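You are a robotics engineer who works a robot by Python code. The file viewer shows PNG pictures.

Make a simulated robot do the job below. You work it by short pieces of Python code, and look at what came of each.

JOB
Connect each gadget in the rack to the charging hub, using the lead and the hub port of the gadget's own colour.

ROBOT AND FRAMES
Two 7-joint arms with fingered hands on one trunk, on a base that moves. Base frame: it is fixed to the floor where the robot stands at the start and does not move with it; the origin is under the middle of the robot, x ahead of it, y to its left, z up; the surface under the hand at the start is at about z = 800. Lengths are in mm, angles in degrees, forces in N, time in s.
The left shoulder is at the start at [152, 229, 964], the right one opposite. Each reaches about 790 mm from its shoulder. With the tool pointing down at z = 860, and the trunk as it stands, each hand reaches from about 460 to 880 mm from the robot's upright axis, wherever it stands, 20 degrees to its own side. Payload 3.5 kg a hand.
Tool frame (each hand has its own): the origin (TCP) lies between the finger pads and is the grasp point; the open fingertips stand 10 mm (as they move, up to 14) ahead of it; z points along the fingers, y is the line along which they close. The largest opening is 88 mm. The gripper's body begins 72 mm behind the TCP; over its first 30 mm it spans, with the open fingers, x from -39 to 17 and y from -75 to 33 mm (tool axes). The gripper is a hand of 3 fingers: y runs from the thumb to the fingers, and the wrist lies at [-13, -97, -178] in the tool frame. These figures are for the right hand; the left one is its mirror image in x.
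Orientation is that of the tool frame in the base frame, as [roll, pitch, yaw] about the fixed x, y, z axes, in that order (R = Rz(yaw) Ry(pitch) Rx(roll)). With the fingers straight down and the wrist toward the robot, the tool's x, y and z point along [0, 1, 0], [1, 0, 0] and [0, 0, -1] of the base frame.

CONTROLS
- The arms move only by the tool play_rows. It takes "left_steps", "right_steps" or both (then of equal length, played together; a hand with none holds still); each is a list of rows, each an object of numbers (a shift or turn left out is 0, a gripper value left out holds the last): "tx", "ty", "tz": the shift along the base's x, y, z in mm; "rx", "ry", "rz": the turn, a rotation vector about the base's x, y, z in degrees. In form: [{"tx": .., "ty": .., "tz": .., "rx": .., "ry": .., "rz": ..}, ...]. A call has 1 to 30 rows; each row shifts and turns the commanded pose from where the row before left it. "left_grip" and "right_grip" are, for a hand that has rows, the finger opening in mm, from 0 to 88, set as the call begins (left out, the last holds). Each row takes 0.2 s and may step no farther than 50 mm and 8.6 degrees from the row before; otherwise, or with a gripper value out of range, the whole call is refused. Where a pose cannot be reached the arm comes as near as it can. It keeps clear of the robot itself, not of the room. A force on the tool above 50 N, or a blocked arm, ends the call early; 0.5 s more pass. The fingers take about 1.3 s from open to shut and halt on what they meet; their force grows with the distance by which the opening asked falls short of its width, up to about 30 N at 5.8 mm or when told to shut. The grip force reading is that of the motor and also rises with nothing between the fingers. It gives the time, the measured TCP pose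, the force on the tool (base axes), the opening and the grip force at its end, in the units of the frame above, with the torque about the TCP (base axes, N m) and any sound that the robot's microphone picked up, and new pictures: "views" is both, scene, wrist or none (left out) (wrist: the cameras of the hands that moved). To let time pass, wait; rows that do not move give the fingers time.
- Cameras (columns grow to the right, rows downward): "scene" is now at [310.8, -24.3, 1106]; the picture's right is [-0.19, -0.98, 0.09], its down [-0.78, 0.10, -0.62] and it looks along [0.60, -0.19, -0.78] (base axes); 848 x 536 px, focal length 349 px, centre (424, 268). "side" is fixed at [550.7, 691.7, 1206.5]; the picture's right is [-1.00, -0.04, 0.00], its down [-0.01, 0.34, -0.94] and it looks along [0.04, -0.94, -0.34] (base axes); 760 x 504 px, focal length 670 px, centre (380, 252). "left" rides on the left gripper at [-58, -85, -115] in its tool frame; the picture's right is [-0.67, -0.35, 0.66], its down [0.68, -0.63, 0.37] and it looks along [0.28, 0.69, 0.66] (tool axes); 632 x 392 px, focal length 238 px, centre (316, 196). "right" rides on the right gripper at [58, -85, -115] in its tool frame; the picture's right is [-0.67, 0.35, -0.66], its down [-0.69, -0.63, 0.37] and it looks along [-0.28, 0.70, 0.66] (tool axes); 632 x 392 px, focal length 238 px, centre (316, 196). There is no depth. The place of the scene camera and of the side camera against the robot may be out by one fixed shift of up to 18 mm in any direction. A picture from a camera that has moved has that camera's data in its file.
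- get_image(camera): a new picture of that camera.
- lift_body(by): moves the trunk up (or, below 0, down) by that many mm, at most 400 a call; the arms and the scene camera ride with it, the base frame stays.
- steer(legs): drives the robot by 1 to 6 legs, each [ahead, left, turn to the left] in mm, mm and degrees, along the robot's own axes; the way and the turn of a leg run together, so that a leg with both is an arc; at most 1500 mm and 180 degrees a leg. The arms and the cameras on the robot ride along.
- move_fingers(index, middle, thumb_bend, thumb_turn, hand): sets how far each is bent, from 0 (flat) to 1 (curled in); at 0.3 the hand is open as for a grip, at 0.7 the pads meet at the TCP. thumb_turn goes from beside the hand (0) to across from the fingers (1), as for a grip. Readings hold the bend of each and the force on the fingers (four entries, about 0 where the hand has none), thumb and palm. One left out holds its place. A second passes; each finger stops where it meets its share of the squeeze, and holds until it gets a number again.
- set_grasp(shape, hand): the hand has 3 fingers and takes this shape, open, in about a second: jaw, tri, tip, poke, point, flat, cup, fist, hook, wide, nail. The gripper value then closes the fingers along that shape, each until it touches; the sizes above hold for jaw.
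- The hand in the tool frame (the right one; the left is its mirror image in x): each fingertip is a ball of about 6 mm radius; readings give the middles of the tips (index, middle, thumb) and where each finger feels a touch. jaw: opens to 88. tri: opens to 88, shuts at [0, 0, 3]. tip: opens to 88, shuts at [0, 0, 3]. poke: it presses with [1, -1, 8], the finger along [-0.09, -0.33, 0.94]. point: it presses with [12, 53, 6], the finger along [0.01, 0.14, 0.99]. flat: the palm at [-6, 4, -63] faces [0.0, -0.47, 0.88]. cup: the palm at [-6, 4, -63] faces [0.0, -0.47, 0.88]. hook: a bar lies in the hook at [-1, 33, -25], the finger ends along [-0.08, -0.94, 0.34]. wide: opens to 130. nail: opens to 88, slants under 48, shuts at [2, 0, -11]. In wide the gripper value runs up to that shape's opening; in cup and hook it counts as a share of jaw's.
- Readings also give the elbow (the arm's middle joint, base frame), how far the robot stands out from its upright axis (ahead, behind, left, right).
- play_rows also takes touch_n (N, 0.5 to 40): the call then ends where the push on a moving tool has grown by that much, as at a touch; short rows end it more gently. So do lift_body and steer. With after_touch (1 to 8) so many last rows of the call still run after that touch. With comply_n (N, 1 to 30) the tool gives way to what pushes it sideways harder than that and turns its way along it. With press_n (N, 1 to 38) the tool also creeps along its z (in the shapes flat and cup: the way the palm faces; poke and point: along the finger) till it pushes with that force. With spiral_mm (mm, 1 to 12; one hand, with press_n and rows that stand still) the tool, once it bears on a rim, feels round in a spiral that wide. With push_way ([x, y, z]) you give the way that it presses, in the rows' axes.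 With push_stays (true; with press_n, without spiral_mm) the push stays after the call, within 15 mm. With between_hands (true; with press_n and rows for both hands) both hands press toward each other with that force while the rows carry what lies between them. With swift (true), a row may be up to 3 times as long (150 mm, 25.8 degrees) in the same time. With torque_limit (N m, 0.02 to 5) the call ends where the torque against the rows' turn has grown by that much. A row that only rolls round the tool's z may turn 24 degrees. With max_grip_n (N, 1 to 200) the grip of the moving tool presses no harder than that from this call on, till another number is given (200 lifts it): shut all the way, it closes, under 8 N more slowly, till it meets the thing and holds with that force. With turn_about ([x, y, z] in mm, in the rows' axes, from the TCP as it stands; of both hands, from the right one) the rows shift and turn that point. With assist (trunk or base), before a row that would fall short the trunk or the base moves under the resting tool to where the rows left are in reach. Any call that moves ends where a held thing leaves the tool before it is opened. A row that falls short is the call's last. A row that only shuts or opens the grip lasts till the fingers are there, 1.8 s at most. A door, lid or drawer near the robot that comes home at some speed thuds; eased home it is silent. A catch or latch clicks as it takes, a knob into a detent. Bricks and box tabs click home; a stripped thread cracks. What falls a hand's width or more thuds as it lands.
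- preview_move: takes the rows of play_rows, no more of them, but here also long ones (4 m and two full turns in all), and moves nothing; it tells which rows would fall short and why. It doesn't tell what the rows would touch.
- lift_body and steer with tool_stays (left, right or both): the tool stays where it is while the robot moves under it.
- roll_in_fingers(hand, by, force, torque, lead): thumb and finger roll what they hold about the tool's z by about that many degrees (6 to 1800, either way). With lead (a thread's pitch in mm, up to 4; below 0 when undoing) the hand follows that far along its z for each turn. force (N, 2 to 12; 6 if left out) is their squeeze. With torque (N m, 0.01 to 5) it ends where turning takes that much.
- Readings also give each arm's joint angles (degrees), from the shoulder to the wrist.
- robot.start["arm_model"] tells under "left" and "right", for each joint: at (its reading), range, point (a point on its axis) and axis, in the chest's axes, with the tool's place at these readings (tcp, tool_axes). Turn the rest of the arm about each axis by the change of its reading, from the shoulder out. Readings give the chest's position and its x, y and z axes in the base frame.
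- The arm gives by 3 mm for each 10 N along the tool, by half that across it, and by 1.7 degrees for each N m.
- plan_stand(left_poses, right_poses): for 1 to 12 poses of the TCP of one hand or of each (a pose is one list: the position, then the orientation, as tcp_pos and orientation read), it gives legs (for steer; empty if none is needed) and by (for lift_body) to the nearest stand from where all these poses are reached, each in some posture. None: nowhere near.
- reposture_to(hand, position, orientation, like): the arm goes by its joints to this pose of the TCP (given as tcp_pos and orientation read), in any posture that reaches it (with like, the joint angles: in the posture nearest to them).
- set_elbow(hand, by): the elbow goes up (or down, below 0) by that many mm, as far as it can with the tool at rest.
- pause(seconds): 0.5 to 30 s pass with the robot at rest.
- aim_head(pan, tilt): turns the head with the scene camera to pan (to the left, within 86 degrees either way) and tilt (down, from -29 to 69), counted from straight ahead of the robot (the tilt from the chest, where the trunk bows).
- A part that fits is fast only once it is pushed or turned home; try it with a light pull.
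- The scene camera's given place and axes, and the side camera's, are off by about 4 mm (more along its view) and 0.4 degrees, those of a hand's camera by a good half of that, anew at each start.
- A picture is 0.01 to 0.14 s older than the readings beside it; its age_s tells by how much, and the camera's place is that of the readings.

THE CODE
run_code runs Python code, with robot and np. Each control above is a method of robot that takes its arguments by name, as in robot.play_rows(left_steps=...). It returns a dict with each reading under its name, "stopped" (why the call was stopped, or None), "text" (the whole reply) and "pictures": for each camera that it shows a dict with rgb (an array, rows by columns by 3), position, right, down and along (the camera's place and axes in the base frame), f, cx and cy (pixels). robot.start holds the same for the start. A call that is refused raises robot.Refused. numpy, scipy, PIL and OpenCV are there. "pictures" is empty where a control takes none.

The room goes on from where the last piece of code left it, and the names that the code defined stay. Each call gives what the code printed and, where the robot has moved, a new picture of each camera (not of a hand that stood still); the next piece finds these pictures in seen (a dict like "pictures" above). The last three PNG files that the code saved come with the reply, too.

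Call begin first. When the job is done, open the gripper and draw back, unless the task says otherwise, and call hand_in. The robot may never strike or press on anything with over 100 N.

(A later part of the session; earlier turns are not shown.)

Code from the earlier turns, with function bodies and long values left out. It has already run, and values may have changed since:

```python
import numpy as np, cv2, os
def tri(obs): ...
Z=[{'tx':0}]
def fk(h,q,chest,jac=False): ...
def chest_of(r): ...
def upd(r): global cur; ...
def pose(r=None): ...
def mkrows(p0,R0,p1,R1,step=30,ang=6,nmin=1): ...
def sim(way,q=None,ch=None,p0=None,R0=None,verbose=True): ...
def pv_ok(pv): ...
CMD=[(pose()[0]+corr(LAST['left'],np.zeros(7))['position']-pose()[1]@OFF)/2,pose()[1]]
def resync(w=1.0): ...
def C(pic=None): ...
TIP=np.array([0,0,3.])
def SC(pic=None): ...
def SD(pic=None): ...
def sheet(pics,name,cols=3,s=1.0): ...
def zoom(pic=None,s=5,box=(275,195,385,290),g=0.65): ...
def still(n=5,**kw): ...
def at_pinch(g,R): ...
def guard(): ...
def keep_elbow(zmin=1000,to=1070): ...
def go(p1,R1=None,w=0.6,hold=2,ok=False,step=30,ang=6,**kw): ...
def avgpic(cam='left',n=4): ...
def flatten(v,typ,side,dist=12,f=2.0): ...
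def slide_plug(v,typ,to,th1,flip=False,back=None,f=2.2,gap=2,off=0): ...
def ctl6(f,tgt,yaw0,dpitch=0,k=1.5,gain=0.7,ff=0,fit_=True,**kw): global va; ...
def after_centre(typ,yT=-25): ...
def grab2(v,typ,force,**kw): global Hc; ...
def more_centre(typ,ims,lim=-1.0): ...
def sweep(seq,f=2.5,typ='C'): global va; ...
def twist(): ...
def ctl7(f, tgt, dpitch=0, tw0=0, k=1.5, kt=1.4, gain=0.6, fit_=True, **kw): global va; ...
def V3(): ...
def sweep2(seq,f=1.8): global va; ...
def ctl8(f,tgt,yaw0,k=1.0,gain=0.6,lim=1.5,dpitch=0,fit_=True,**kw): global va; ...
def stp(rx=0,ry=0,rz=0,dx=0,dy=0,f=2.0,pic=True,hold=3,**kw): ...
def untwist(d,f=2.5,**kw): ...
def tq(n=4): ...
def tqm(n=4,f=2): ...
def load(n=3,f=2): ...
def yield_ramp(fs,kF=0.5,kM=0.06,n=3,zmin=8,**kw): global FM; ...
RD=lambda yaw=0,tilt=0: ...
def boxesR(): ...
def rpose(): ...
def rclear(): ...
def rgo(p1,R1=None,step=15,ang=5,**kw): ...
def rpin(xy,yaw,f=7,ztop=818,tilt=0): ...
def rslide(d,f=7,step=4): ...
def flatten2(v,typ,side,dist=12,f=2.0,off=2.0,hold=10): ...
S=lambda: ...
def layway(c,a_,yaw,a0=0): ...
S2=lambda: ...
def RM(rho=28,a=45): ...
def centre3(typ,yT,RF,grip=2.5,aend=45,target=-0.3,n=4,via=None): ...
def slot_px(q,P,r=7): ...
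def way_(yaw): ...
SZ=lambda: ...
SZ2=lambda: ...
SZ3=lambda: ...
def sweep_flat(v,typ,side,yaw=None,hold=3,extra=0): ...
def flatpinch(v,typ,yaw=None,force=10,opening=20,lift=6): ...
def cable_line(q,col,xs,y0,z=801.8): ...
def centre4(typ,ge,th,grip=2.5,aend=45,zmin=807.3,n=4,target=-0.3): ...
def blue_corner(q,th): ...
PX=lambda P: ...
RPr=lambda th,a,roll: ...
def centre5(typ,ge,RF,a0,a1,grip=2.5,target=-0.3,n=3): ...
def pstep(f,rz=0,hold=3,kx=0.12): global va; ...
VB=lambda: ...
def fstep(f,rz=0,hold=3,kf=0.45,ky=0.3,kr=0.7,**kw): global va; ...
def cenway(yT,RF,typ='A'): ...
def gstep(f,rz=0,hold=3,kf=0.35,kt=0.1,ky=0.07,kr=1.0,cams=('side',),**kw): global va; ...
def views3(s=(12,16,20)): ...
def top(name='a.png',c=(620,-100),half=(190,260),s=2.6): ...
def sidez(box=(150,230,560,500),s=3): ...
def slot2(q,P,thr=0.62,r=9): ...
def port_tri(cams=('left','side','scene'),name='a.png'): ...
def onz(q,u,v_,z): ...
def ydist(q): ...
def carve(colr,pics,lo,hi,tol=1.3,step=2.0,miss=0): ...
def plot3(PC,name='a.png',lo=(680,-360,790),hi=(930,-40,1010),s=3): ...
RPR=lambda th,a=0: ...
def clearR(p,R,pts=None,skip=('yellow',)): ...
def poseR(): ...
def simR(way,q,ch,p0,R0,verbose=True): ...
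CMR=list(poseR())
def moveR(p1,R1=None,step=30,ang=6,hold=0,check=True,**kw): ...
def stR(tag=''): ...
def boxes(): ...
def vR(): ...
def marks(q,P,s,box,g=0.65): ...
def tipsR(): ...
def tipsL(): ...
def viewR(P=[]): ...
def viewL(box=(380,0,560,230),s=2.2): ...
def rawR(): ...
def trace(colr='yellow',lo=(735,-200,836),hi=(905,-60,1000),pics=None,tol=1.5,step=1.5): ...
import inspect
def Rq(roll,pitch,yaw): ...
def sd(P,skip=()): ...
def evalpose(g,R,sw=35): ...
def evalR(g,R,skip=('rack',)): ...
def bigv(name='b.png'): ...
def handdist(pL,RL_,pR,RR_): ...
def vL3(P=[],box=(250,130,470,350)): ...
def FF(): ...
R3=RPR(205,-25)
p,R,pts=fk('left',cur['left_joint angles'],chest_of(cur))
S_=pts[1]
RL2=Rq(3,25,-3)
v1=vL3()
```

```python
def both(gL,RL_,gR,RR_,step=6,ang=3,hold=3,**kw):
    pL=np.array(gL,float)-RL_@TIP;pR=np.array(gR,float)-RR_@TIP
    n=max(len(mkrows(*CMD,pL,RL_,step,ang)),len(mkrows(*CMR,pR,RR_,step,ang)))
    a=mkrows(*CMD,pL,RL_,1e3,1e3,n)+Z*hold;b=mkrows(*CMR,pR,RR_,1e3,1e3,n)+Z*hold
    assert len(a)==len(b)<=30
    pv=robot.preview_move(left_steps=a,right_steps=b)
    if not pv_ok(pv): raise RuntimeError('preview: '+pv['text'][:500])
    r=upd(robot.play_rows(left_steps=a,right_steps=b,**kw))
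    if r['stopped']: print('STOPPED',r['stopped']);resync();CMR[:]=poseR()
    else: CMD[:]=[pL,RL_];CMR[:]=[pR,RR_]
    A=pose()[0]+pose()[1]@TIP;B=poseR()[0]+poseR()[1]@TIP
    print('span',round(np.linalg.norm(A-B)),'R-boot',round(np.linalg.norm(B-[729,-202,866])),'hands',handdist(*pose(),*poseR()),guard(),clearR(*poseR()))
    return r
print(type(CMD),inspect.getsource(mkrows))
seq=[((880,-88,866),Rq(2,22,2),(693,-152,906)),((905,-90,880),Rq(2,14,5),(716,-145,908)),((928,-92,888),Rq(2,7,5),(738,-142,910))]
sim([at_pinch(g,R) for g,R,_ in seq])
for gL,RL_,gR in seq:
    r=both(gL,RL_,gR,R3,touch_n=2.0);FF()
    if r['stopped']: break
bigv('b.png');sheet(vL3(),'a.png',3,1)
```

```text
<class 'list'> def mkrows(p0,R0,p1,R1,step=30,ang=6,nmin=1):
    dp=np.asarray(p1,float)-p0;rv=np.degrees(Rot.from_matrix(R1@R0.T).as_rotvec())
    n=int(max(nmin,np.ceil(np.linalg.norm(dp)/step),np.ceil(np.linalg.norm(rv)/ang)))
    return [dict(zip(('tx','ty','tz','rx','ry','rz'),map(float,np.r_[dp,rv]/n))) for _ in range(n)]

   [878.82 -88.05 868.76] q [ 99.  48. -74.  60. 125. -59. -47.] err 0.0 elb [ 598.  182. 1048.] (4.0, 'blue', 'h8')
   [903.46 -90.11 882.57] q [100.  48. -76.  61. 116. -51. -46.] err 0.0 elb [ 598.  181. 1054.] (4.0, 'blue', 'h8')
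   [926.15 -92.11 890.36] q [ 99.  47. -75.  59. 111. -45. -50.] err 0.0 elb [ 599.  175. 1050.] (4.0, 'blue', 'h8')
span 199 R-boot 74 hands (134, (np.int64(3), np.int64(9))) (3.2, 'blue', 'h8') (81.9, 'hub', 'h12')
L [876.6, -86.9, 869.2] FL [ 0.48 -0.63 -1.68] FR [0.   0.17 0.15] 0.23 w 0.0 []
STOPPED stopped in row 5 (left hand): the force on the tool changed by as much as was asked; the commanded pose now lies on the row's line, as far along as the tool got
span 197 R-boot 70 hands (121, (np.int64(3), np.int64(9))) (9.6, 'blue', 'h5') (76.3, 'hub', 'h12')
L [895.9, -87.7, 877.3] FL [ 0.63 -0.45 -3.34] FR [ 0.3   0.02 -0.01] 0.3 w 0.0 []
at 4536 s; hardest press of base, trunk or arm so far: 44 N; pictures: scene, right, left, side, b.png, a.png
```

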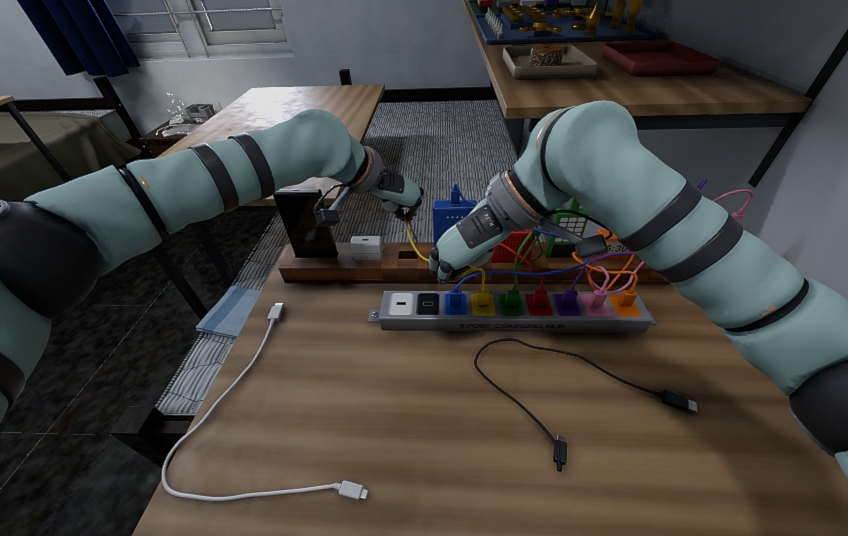

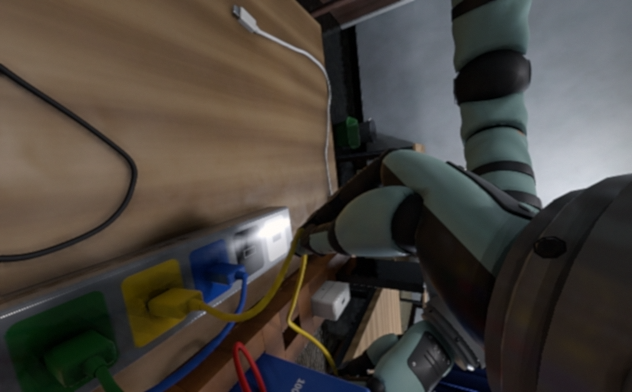

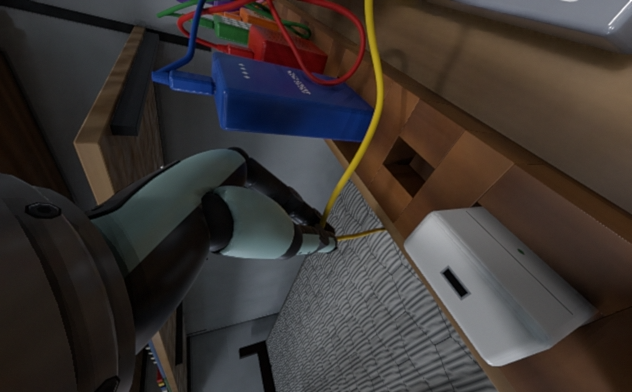

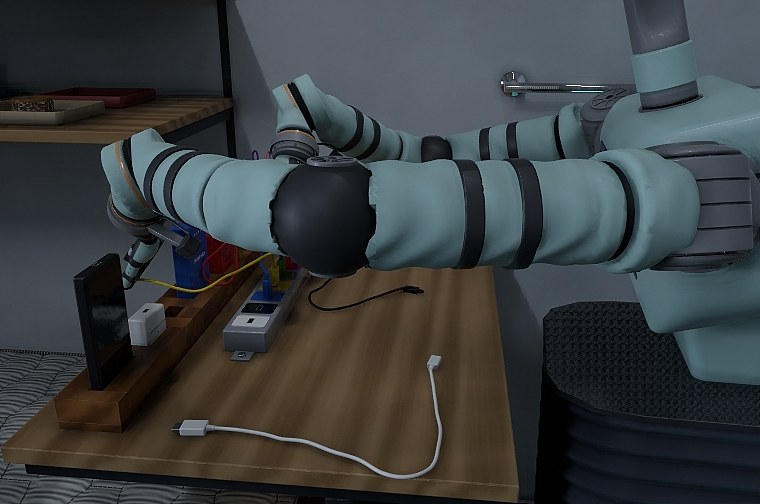

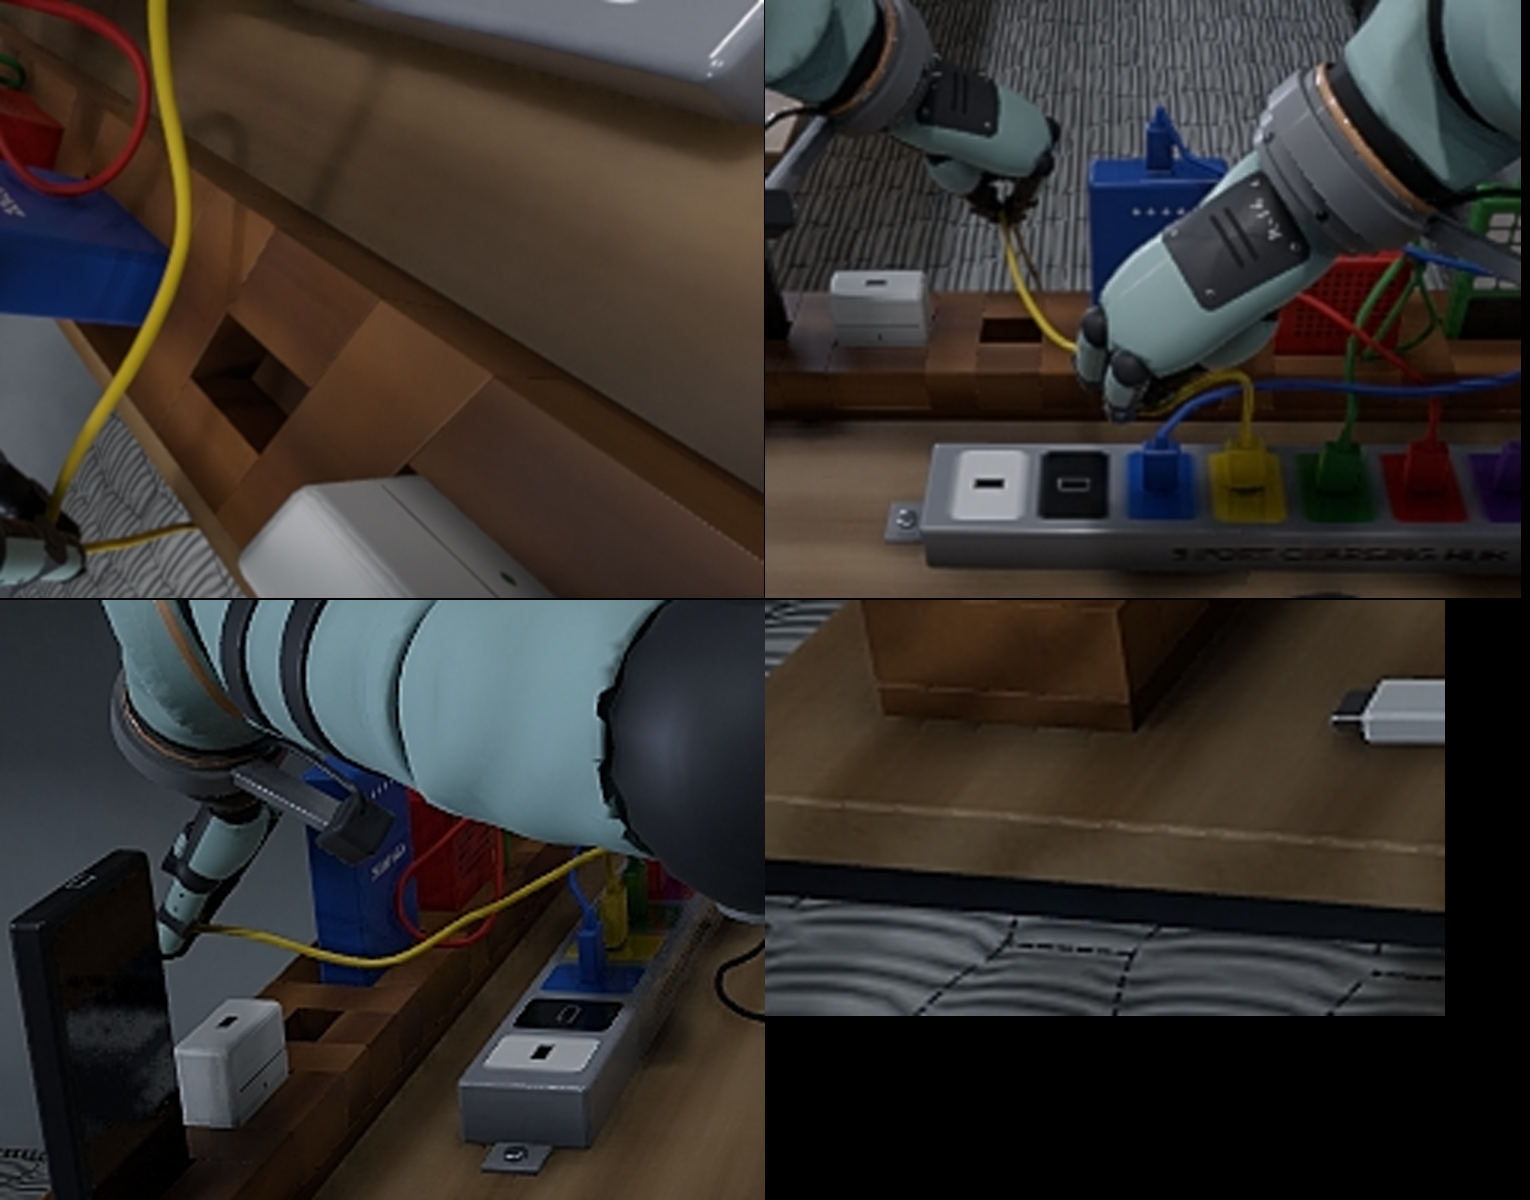

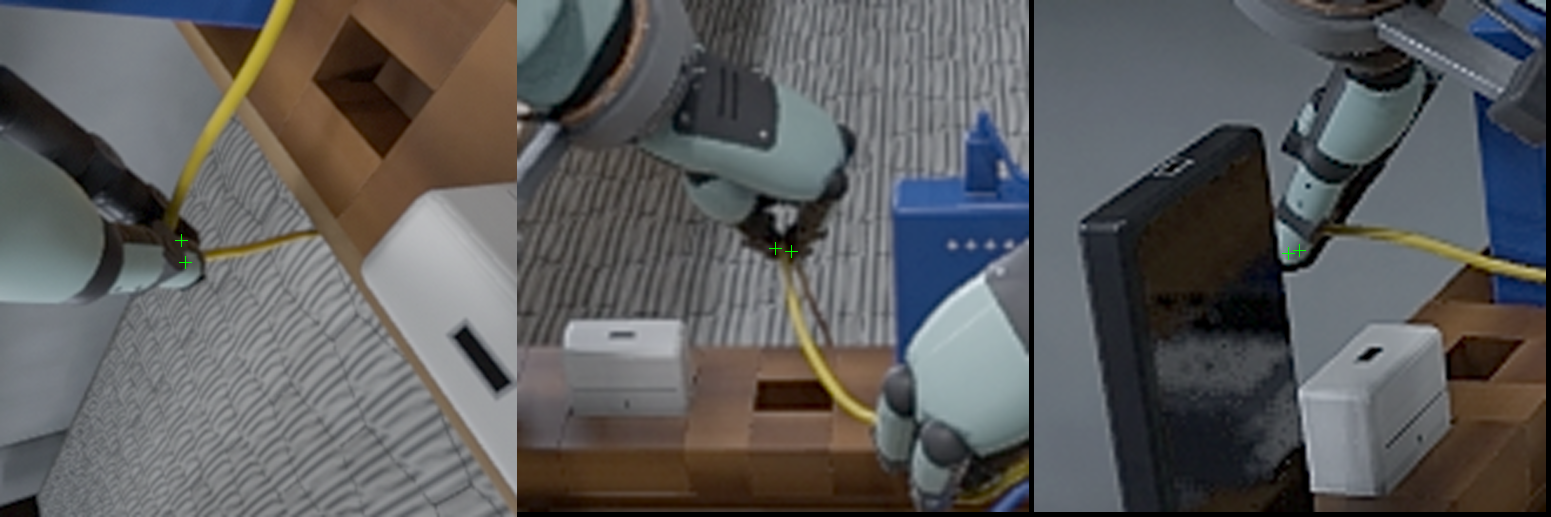

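```python
seq=[((903,-89,862),Rq(3,16,5),(716,-145,906)),((925,-92,862),Rq(5,12,5),(735,-142,905)),((945,-94,864),Rq(7,8,5),(752,-138,903))]
for g,R,_ in seq: print(evalpose(np.array(g,float),R,45))
keep_elbow(1075,1115)
sim([at_pinch(g,R) for g,R,_ in seq])
gL,RL_,gR=seq[0]
r=both(gL,RL_,gR,R3,step=4);FF();print(cur['left_elbow'])
sheet(vL3(),'a.png',3,1)
```

```text
(34, 10, 'blue', np.int64(5), 51, array([ 593.,  141., 1122.]))
(33, 21, 'blue', np.int64(5), 39, array([ 597.,  126., 1110.]))
(35, 24, 'black', np.int64(3), 28, array([ 599.,  111., 1098.]))
elbow 1056.6 -> 1115.4 
   [901.55 -89.16 864.62] q [ 112.   46. -105.   60.  142.  -38.  -60.] err 0.0 elb [ 598.  160. 1098.] (10.1, 'blue', 'h5')
   [923.37 -92.24 864.51] q [ 111.   43. -104.   53.  141.  -38.  -63.] err 0.0 elb [ 601.  143. 1089.] (10.1, 'blue', 'h5')
   [943.2  -94.32 866.38] q [ 110.   39. -103.   47.  139.  -38.  -67.] err 0.0 elb [ 603.  127. 1081.] (10.1, 'blue', 'h5')
span 201 R-boot 71 hands (114, (np.int64(3), np.int64(12))) (9.4, 'blue', 'h5') (77.7, 'hub', 'h12')
L [900.6, -88.7, 865.2] FL [-0.04 -0.02 -0.75] FR [-0.09  0.11 -0.12] 0.19 w 0.0 []
[591.0, 166.8, 1102.8]
at 4541 s; hardest press of base, trunk or arm so far: 44 N; pictures: scene, right, left, side, a.png
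```

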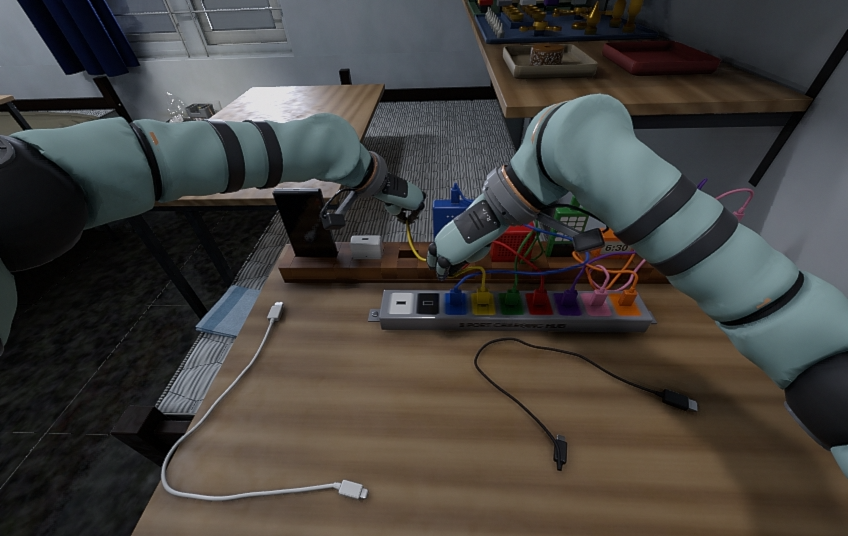

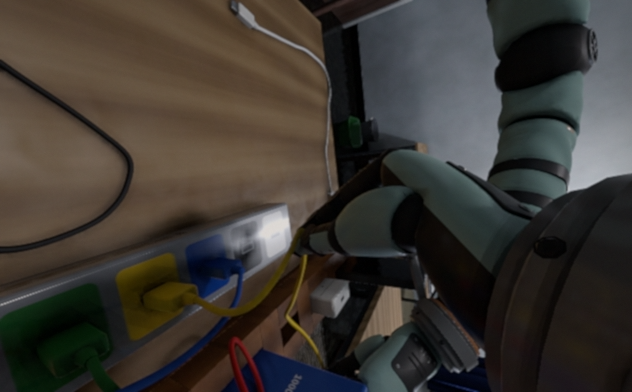

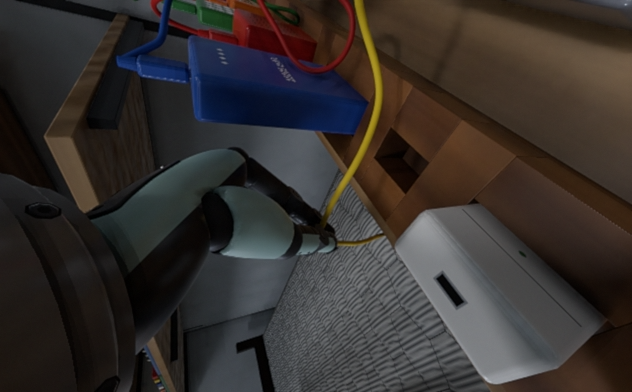

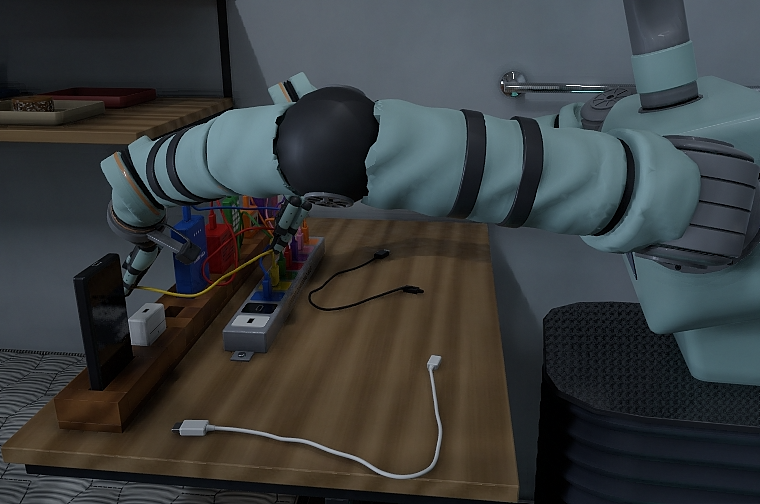

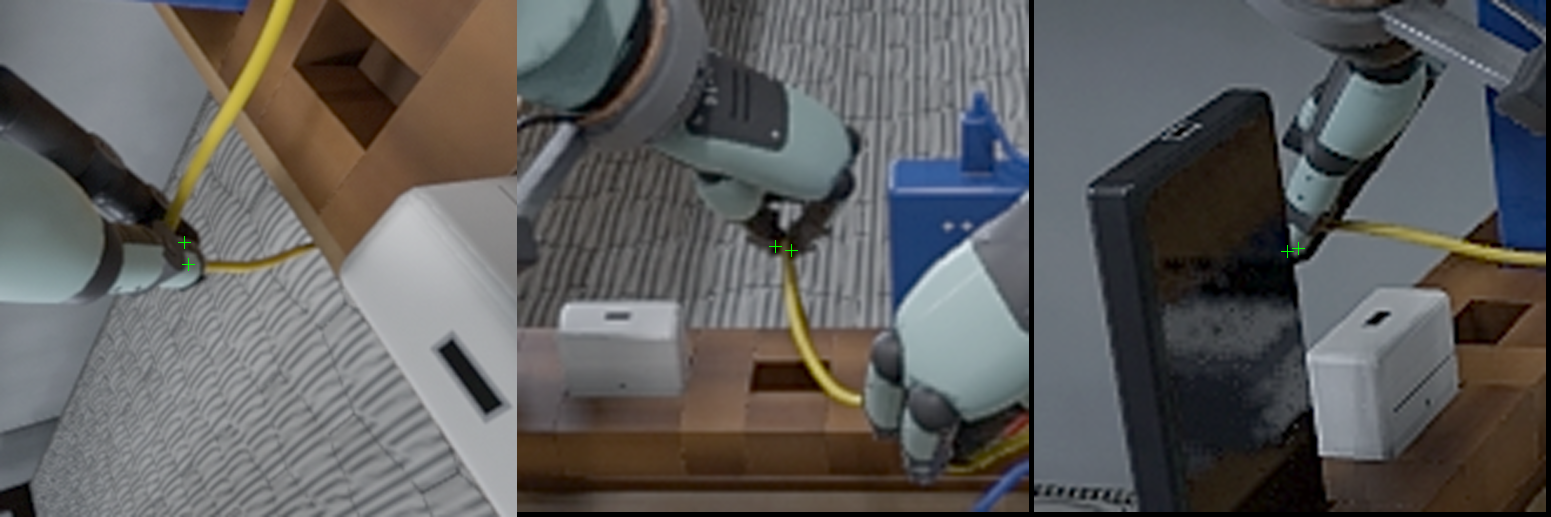

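```python
for gL,RL_,gR in seq[1:]:
    r=both(gL,RL_,gR,R3,step=4,touch_n=2);FF()
    if r['stopped']: break
v1=vL3()
if not r['stopped']:
  for gL,RL_,gR in [((948,-96,882),Rq(7,6,5),(756,-139,906)),((950,-98,902),Rq(7,3,5),(759,-141,909)),((950,-100,925),Rq(7,0,5),(760,-143,913))]:
    r=both(gL,RL_,gR,R3,step=4,touch_n=1.5);a,b=FF()
    if r['stopped'] or np.linalg.norm(a)>2: break
sheet(v1+vL3(),'a.png',3,1)
```

```text
span 202 R-boot 72 hands (106, (np.int64(3), np.int64(12))) (18.9, 'blue', 'h5') (76.0, 'hub', 'h12')
L [921.4, -91.9, 867.5] FL [ 0.22  0.14 -0.55] FR [0.15 0.12 0.02] 0.19 w 0.0 []
span 200 R-boot 79 hands (96, (np.int64(3), np.int64(12))) (26.4, 'black', 'h3') (62.3, 'blue', 'h11')
L [940.9, -94.4, 868.8] FL [-0.06 -0.12 -0.47] FR [-0.27  0.27 -0.11] 0.4 w 0.0 []
span 197 R-boot 80 hands (96, (np.int64(3), np.int64(9))) (26.8, 'black', 'h3') (59.3, 'blue', 'h11')
L [944.0, -95.4, 886.4] FL [ 0.02 -0.1  -0.43] FR [-0.22  0.32  0.21] 0.44 w 0.0 []
span 195 R-boot 81 hands (97, (np.int64(3), np.int64(9))) (26.1, 'black', 'h3') (55.2, 'blue', 'h11')
L [946.2, -96.0, 907.5] FL [-0.22 -0.13 -0.15] FR [-0.25  0.01 -0.22] 0.33 w 0.0 []
span 194 R-boot 83 hands (97, (np.int64(3), np.int64(9))) (32.7, 'black', 'h3') (55.4, 'blue', 'h11')
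L [944.8, -98.7, 930.5] FL [ 0.05  0.31 -0.27] FR [-0.55  0.06  0.2 ] 0.59 w 0.0 []
at 4555 s; hardest press of base, trunk or arm so far: 44 N; pictures: scene, right, left, side, a.png
```

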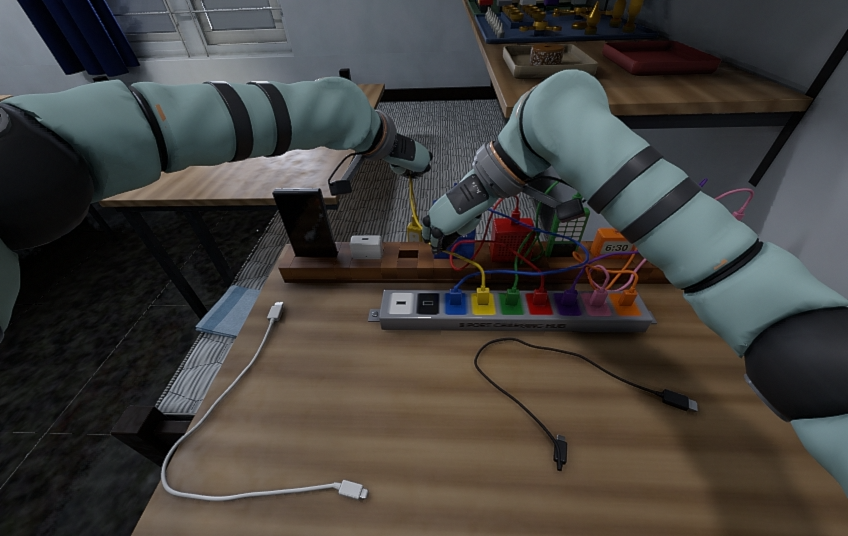

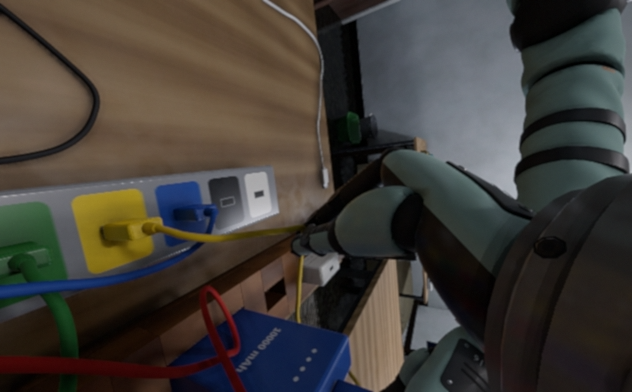

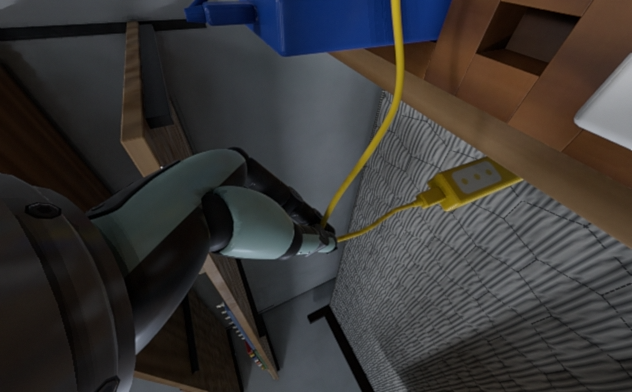

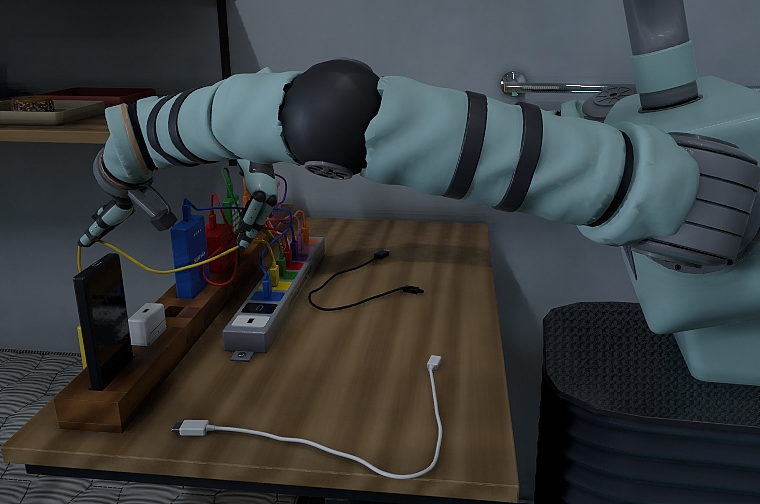

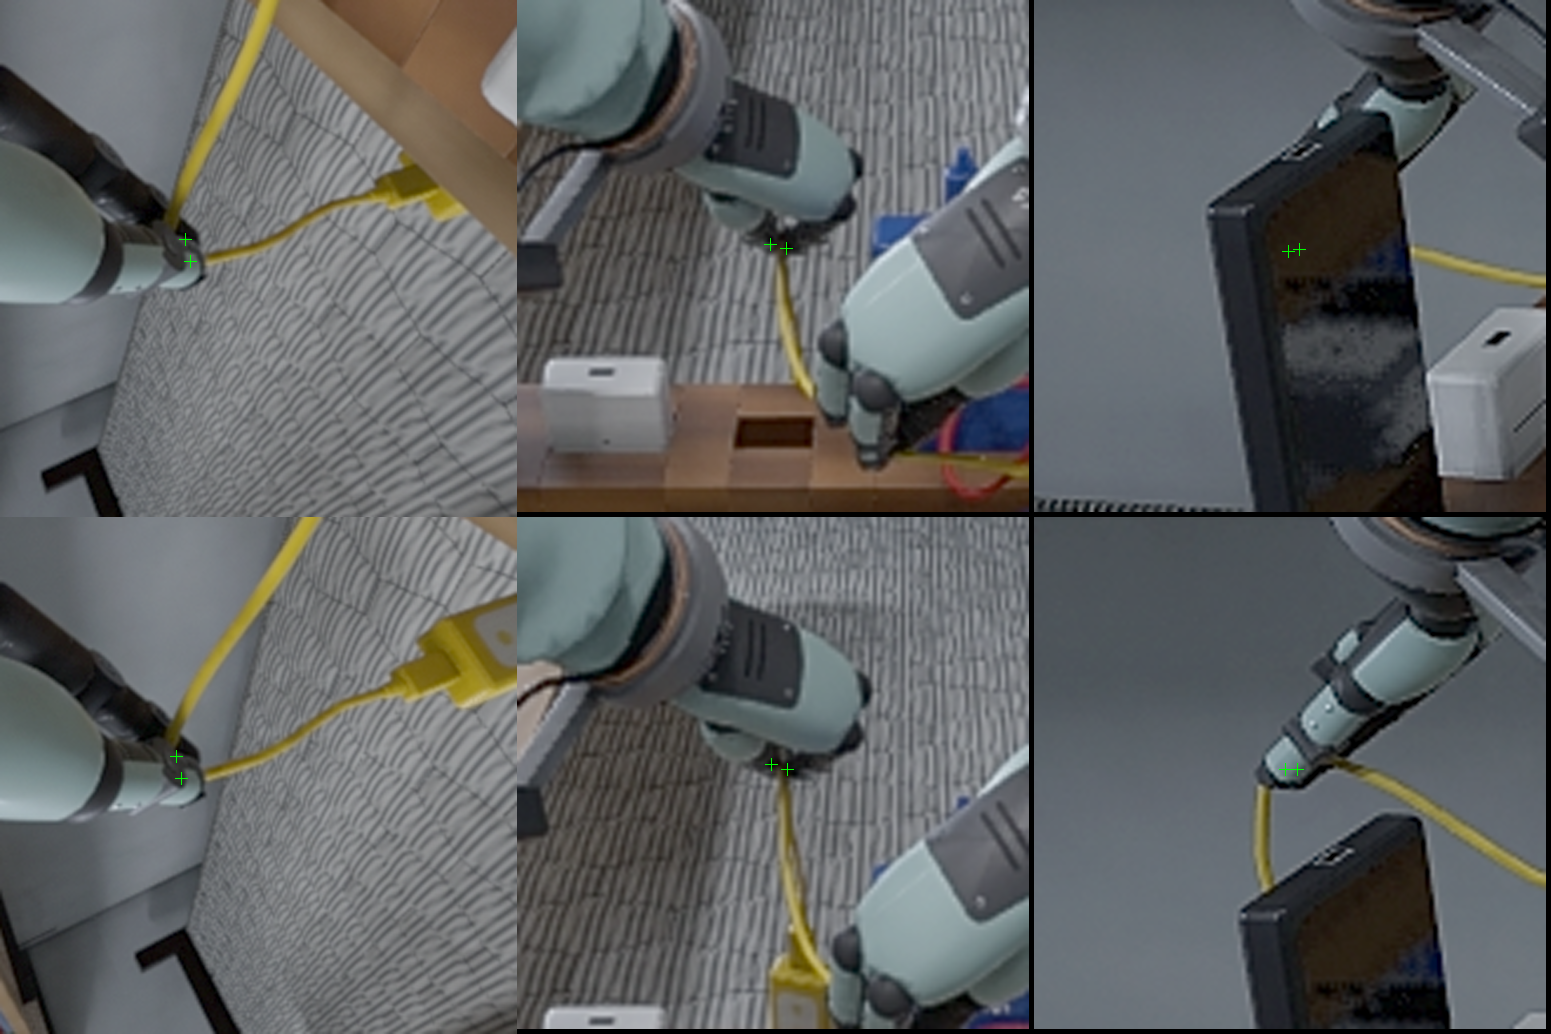

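```python
seq=[((945,-100,960),Rq(6,-2,5),(764,-152,914)),((940,-100,1000),Rq(4,-4,5),(768,-160,916)),((932,-100,1028),Rq(2,-6,4),(772,-166,919))]
for gL,RL_,gR in seq:
    r=both(gL,RL_,gR,R3,step=5,touch_n=1.5);a,b=FF()
    if r['stopped'] or np.linalg.norm(a)>2: break
L_=C(avgpic('left',2));s_=SC(avgpic('scene',2));d_=SD(avgpic('side',2))
sheet([zoom(L_,2.4,(330,60,632,300)),zoom(s_,3,(320,80,560,300)),zoom(d_,2.6,(30,130,310,400))],'a.png',2,1)
```

```text
span 194 R-boot 79 hands (106, (np.int64(3), np.int64(5))) (47.9, 'black', 'h3') (51.1, 'blue', 'h11')
L [941.3, -97.8, 963.8] FL [-0.07  0.01 -0.6 ] FR [-0.19  0.52  0.18] 0.58 w 0.0 []
span 200 R-boot 77 hands (111, (np.int64(5), np.int64(2))) (73.2, 'black', 'h3') (45.9, 'blue', 'h11')
L [935.2, -99.5, 1003.4] FL [-0.05 -0.33 -0.67] FR [0.04 0.39 0.2 ] 0.44 w 0.0 []
span 204 R-boot 80 hands (111, (np.int64(5), np.int64(2))) (92.9, 'black', 'h3') (40.6, 'blue', 'h11')
L [928.5, -98.8, 1033.4] FL [-0.3  -0.37 -0.92] FR [-0.07  0.39 -0.17] 0.43 w 0.0 []
at 4564 s; hardest press of base, trunk or arm so far: 44 N; pictures: scene, right, left, side, a.png
```

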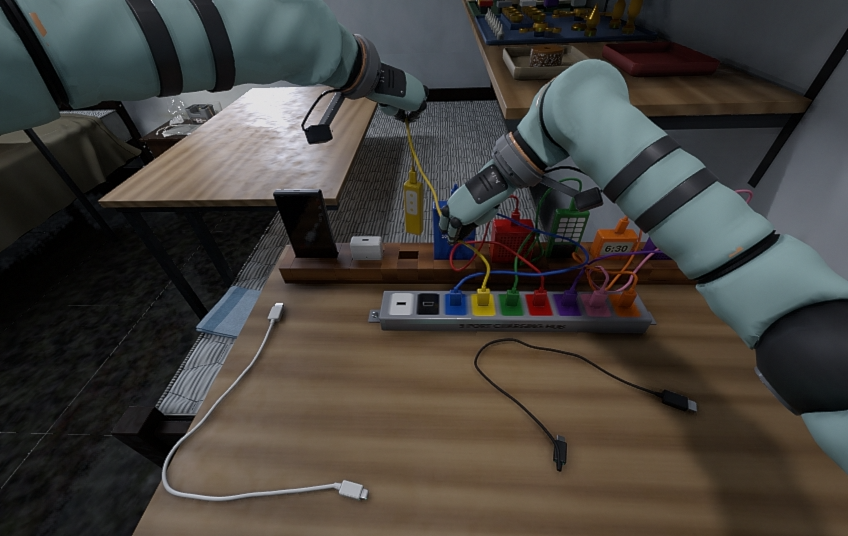

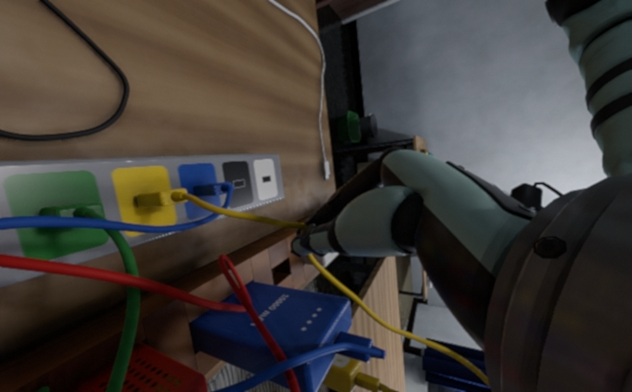

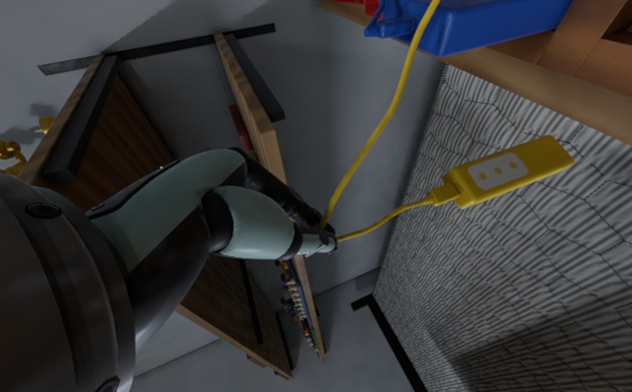

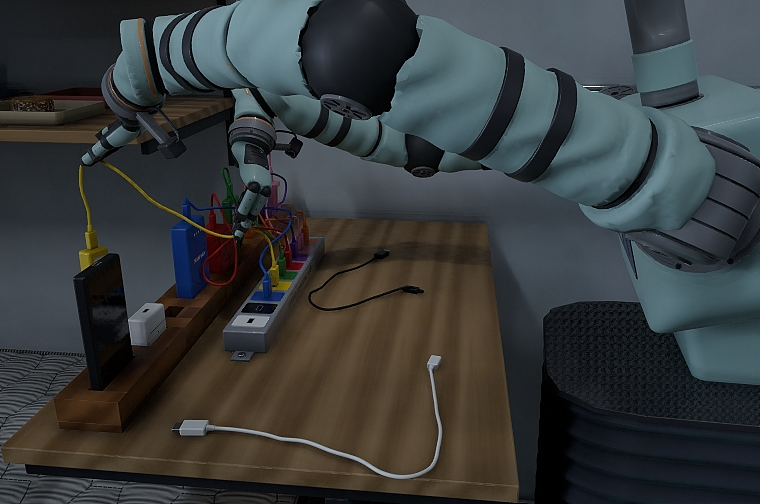

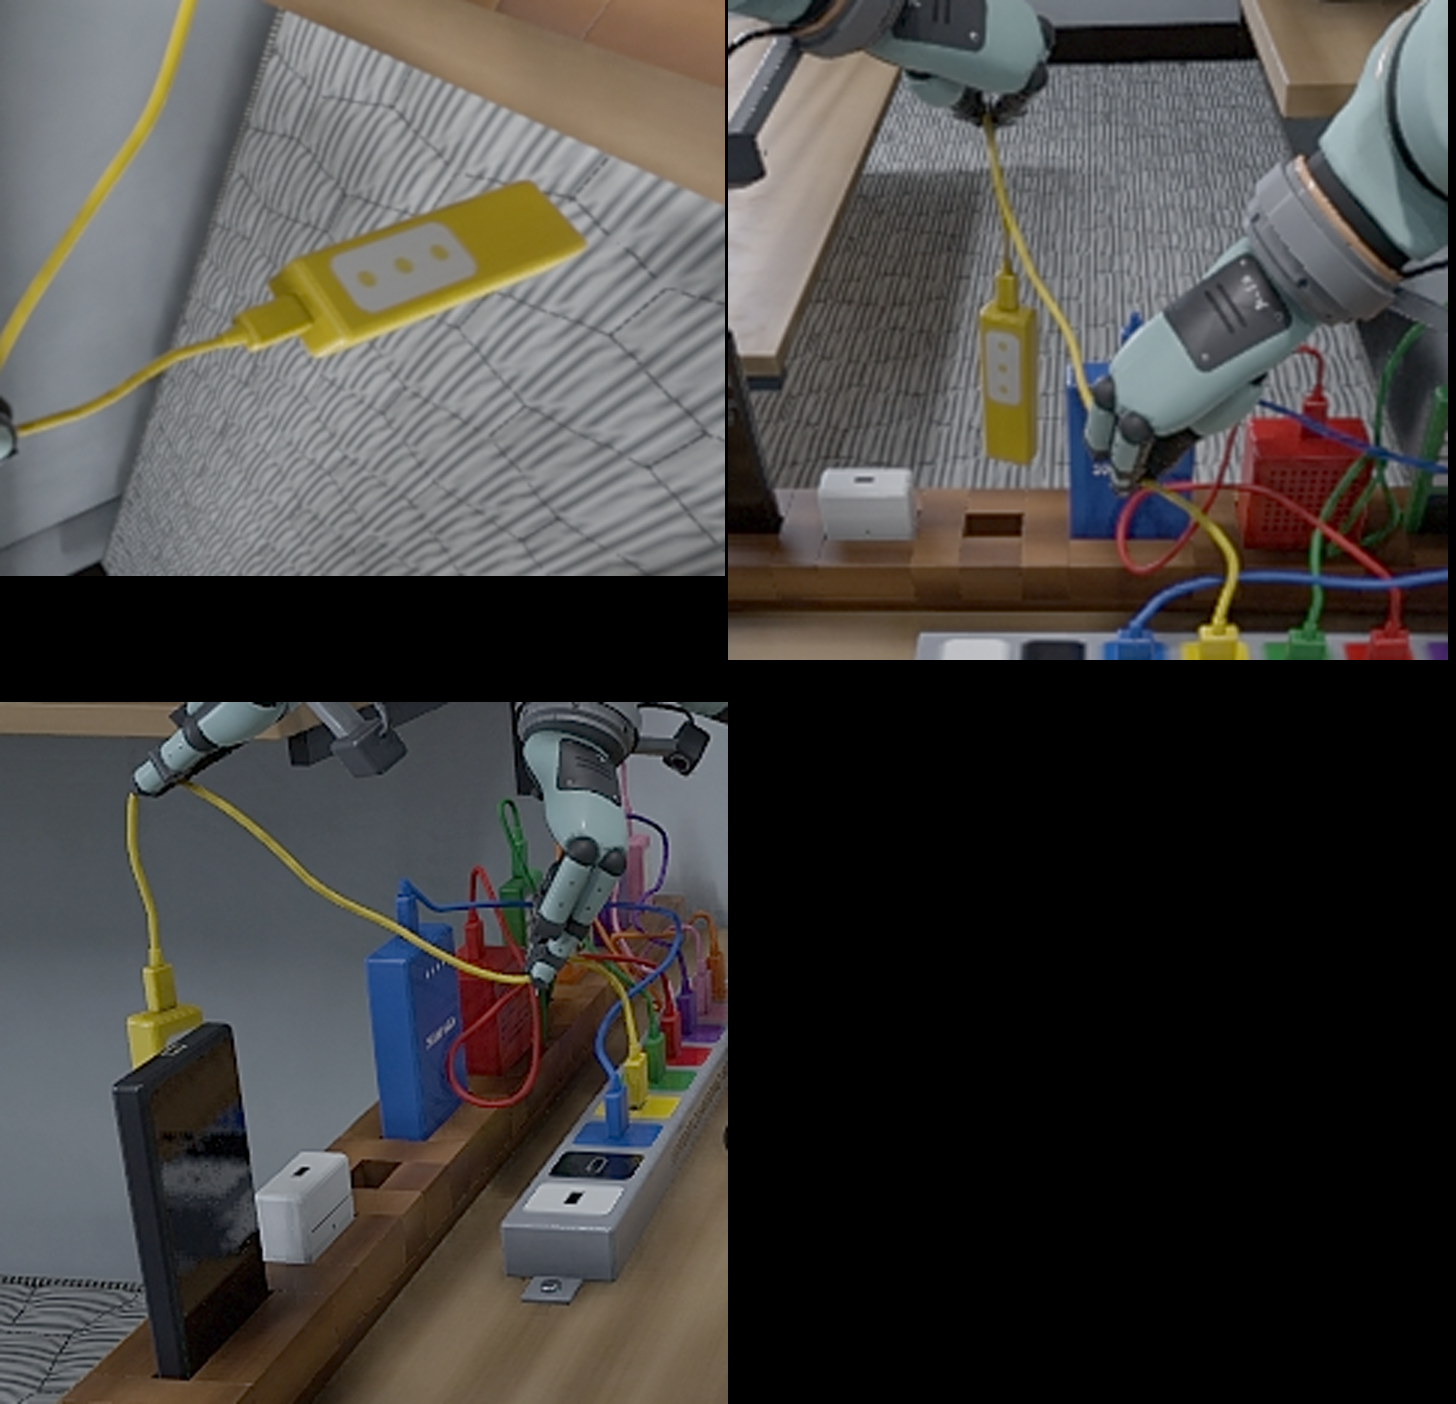

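```python
a_=tri([(L_,549.6,135.8),(s_,419,234.3)]) if 'u' in inspect.getsource(tri) else None
print(a_)
try: print(tri([(L_,574.2,160.4),(s_,406.7,232.3)]))
except Exception as e: print(e)
```

```text
(array([ 927.86, -111.68,  815.11]), [array([ 0.1, -0. ]), array([ 0., -0.])])
(array([939.46, -87.71, 812.53]), [array([-0.4, -0. ]), array([-0.1,  0.1])])
at 4564 s; hardest press of base, trunk or arm so far: 44 N; pictures: none, as the robot has not moved
```

```python
seq=[((910,-95,1048),Rq(2,-6,6),(774,-166,920)),((890,-92,1062),Rq(2,-6,10),(772,-165,920)),((862,-90,1064),Rq(2,-6,18),(760,-158,916)),((834,-91,1062),Rq(2,-6,25),(742,-156,912))]
sim([at_pinch(g,R) for g,R,_ in seq])
for gL,RL_,gR in seq:
    r=both(gL,RL_,gR,R3,step=3,ang=1.5,touch_n=1.5);a,b=FF()
    if r['stopped'] or np.linalg.norm(a)>2: break
upd(robot.pause(seconds=3))
def gv(name='a.png'):
    global L_,s_,d_,r_
    L_=C(avgpic('left',2));s_=SC(avgpic('scene',2));d_=SD(avgpic('side',2))
    sheet([zoom(L_,3.5,(420,60,632,270)),zoom(s_,5,(350,140,480,290)),zoom(d_,5,(110,200,240,350))],name,3,1)
gv()
```

```text
[ 907.67  -95.14 1049.89] q [ 132.   55. -110.   73.  120.  -29.  -46.] err 0.0 elb [ 561.  184. 1195.] (112.5, 'shelf', 'h8')
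   [ 887.69  -92.3  1063.89] q [ 140.   55. -120.   80.  113.  -26.  -32.] err 0.0 elb [ 542.  182. 1227.] (112.5, 'shelf', 'h8')
   [ 859.75  -90.62 1065.89] q [ 154.   49. -137.   88.   97.  -21.   -1.] err 0.1 elb [ 508.  154. 1274.] (112.5, 'shelf', 'h8')
   [ 831.84  -91.89 1063.89] q [ 161.   44. -144.   95.   85.  -23.   25.] err 0.1 elb [ 482.  128. 1300.] (112.5, 'shelf', 'h8')
span 201 R-boot 79 hands (106, (np.int64(5), np.int64(2))) (113.1, 'shelf', 'h8') (39.8, 'blue', 'h11')
L [905.5, -95.0, 1052.7] FL [-0.12 -0.16 -0.64] FR [-0.06  0.23 -0.02] 0.24 w 0.0 []
span 198 R-boot 80 hands (100, (np.int64(5), np.int64(1))) (124.1, 'shelf', 'h8') (41.1, 'blue', 'h11')
L [884.0, -90.8, 1067.0] FL [ 0.19 -0.26 -0.74] FR [-0.55  0.46  0.29] 0.77 w 0.0 []
span 192 R-boot 75 hands (87, (np.int64(5), np.int64(1))) (130.4, 'blue', 'h12') (54.1, 'blue', 'h11')
L [858.1, -89.9, 1067.8] FL [ 0.1  -0.04 -0.87] FR [-0.25  0.29  0.1 ] 0.4 w 0.0 []
span 188 R-boot 68 hands (79, (np.int64(5), np.int64(1))) (128.1, 'blue', 'h12') (71.7, 'blue', 'h11')
L [830.3, -90.6, 1065.6] FL [-0.08  0.28 -0.2 ] FR [0.03 0.17 0.43] 0.46 w 0.0 []
at 4582 s; hardest press of base, trunk or arm so far: 44 N; pictures: scene, right, left, side, a.png
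```

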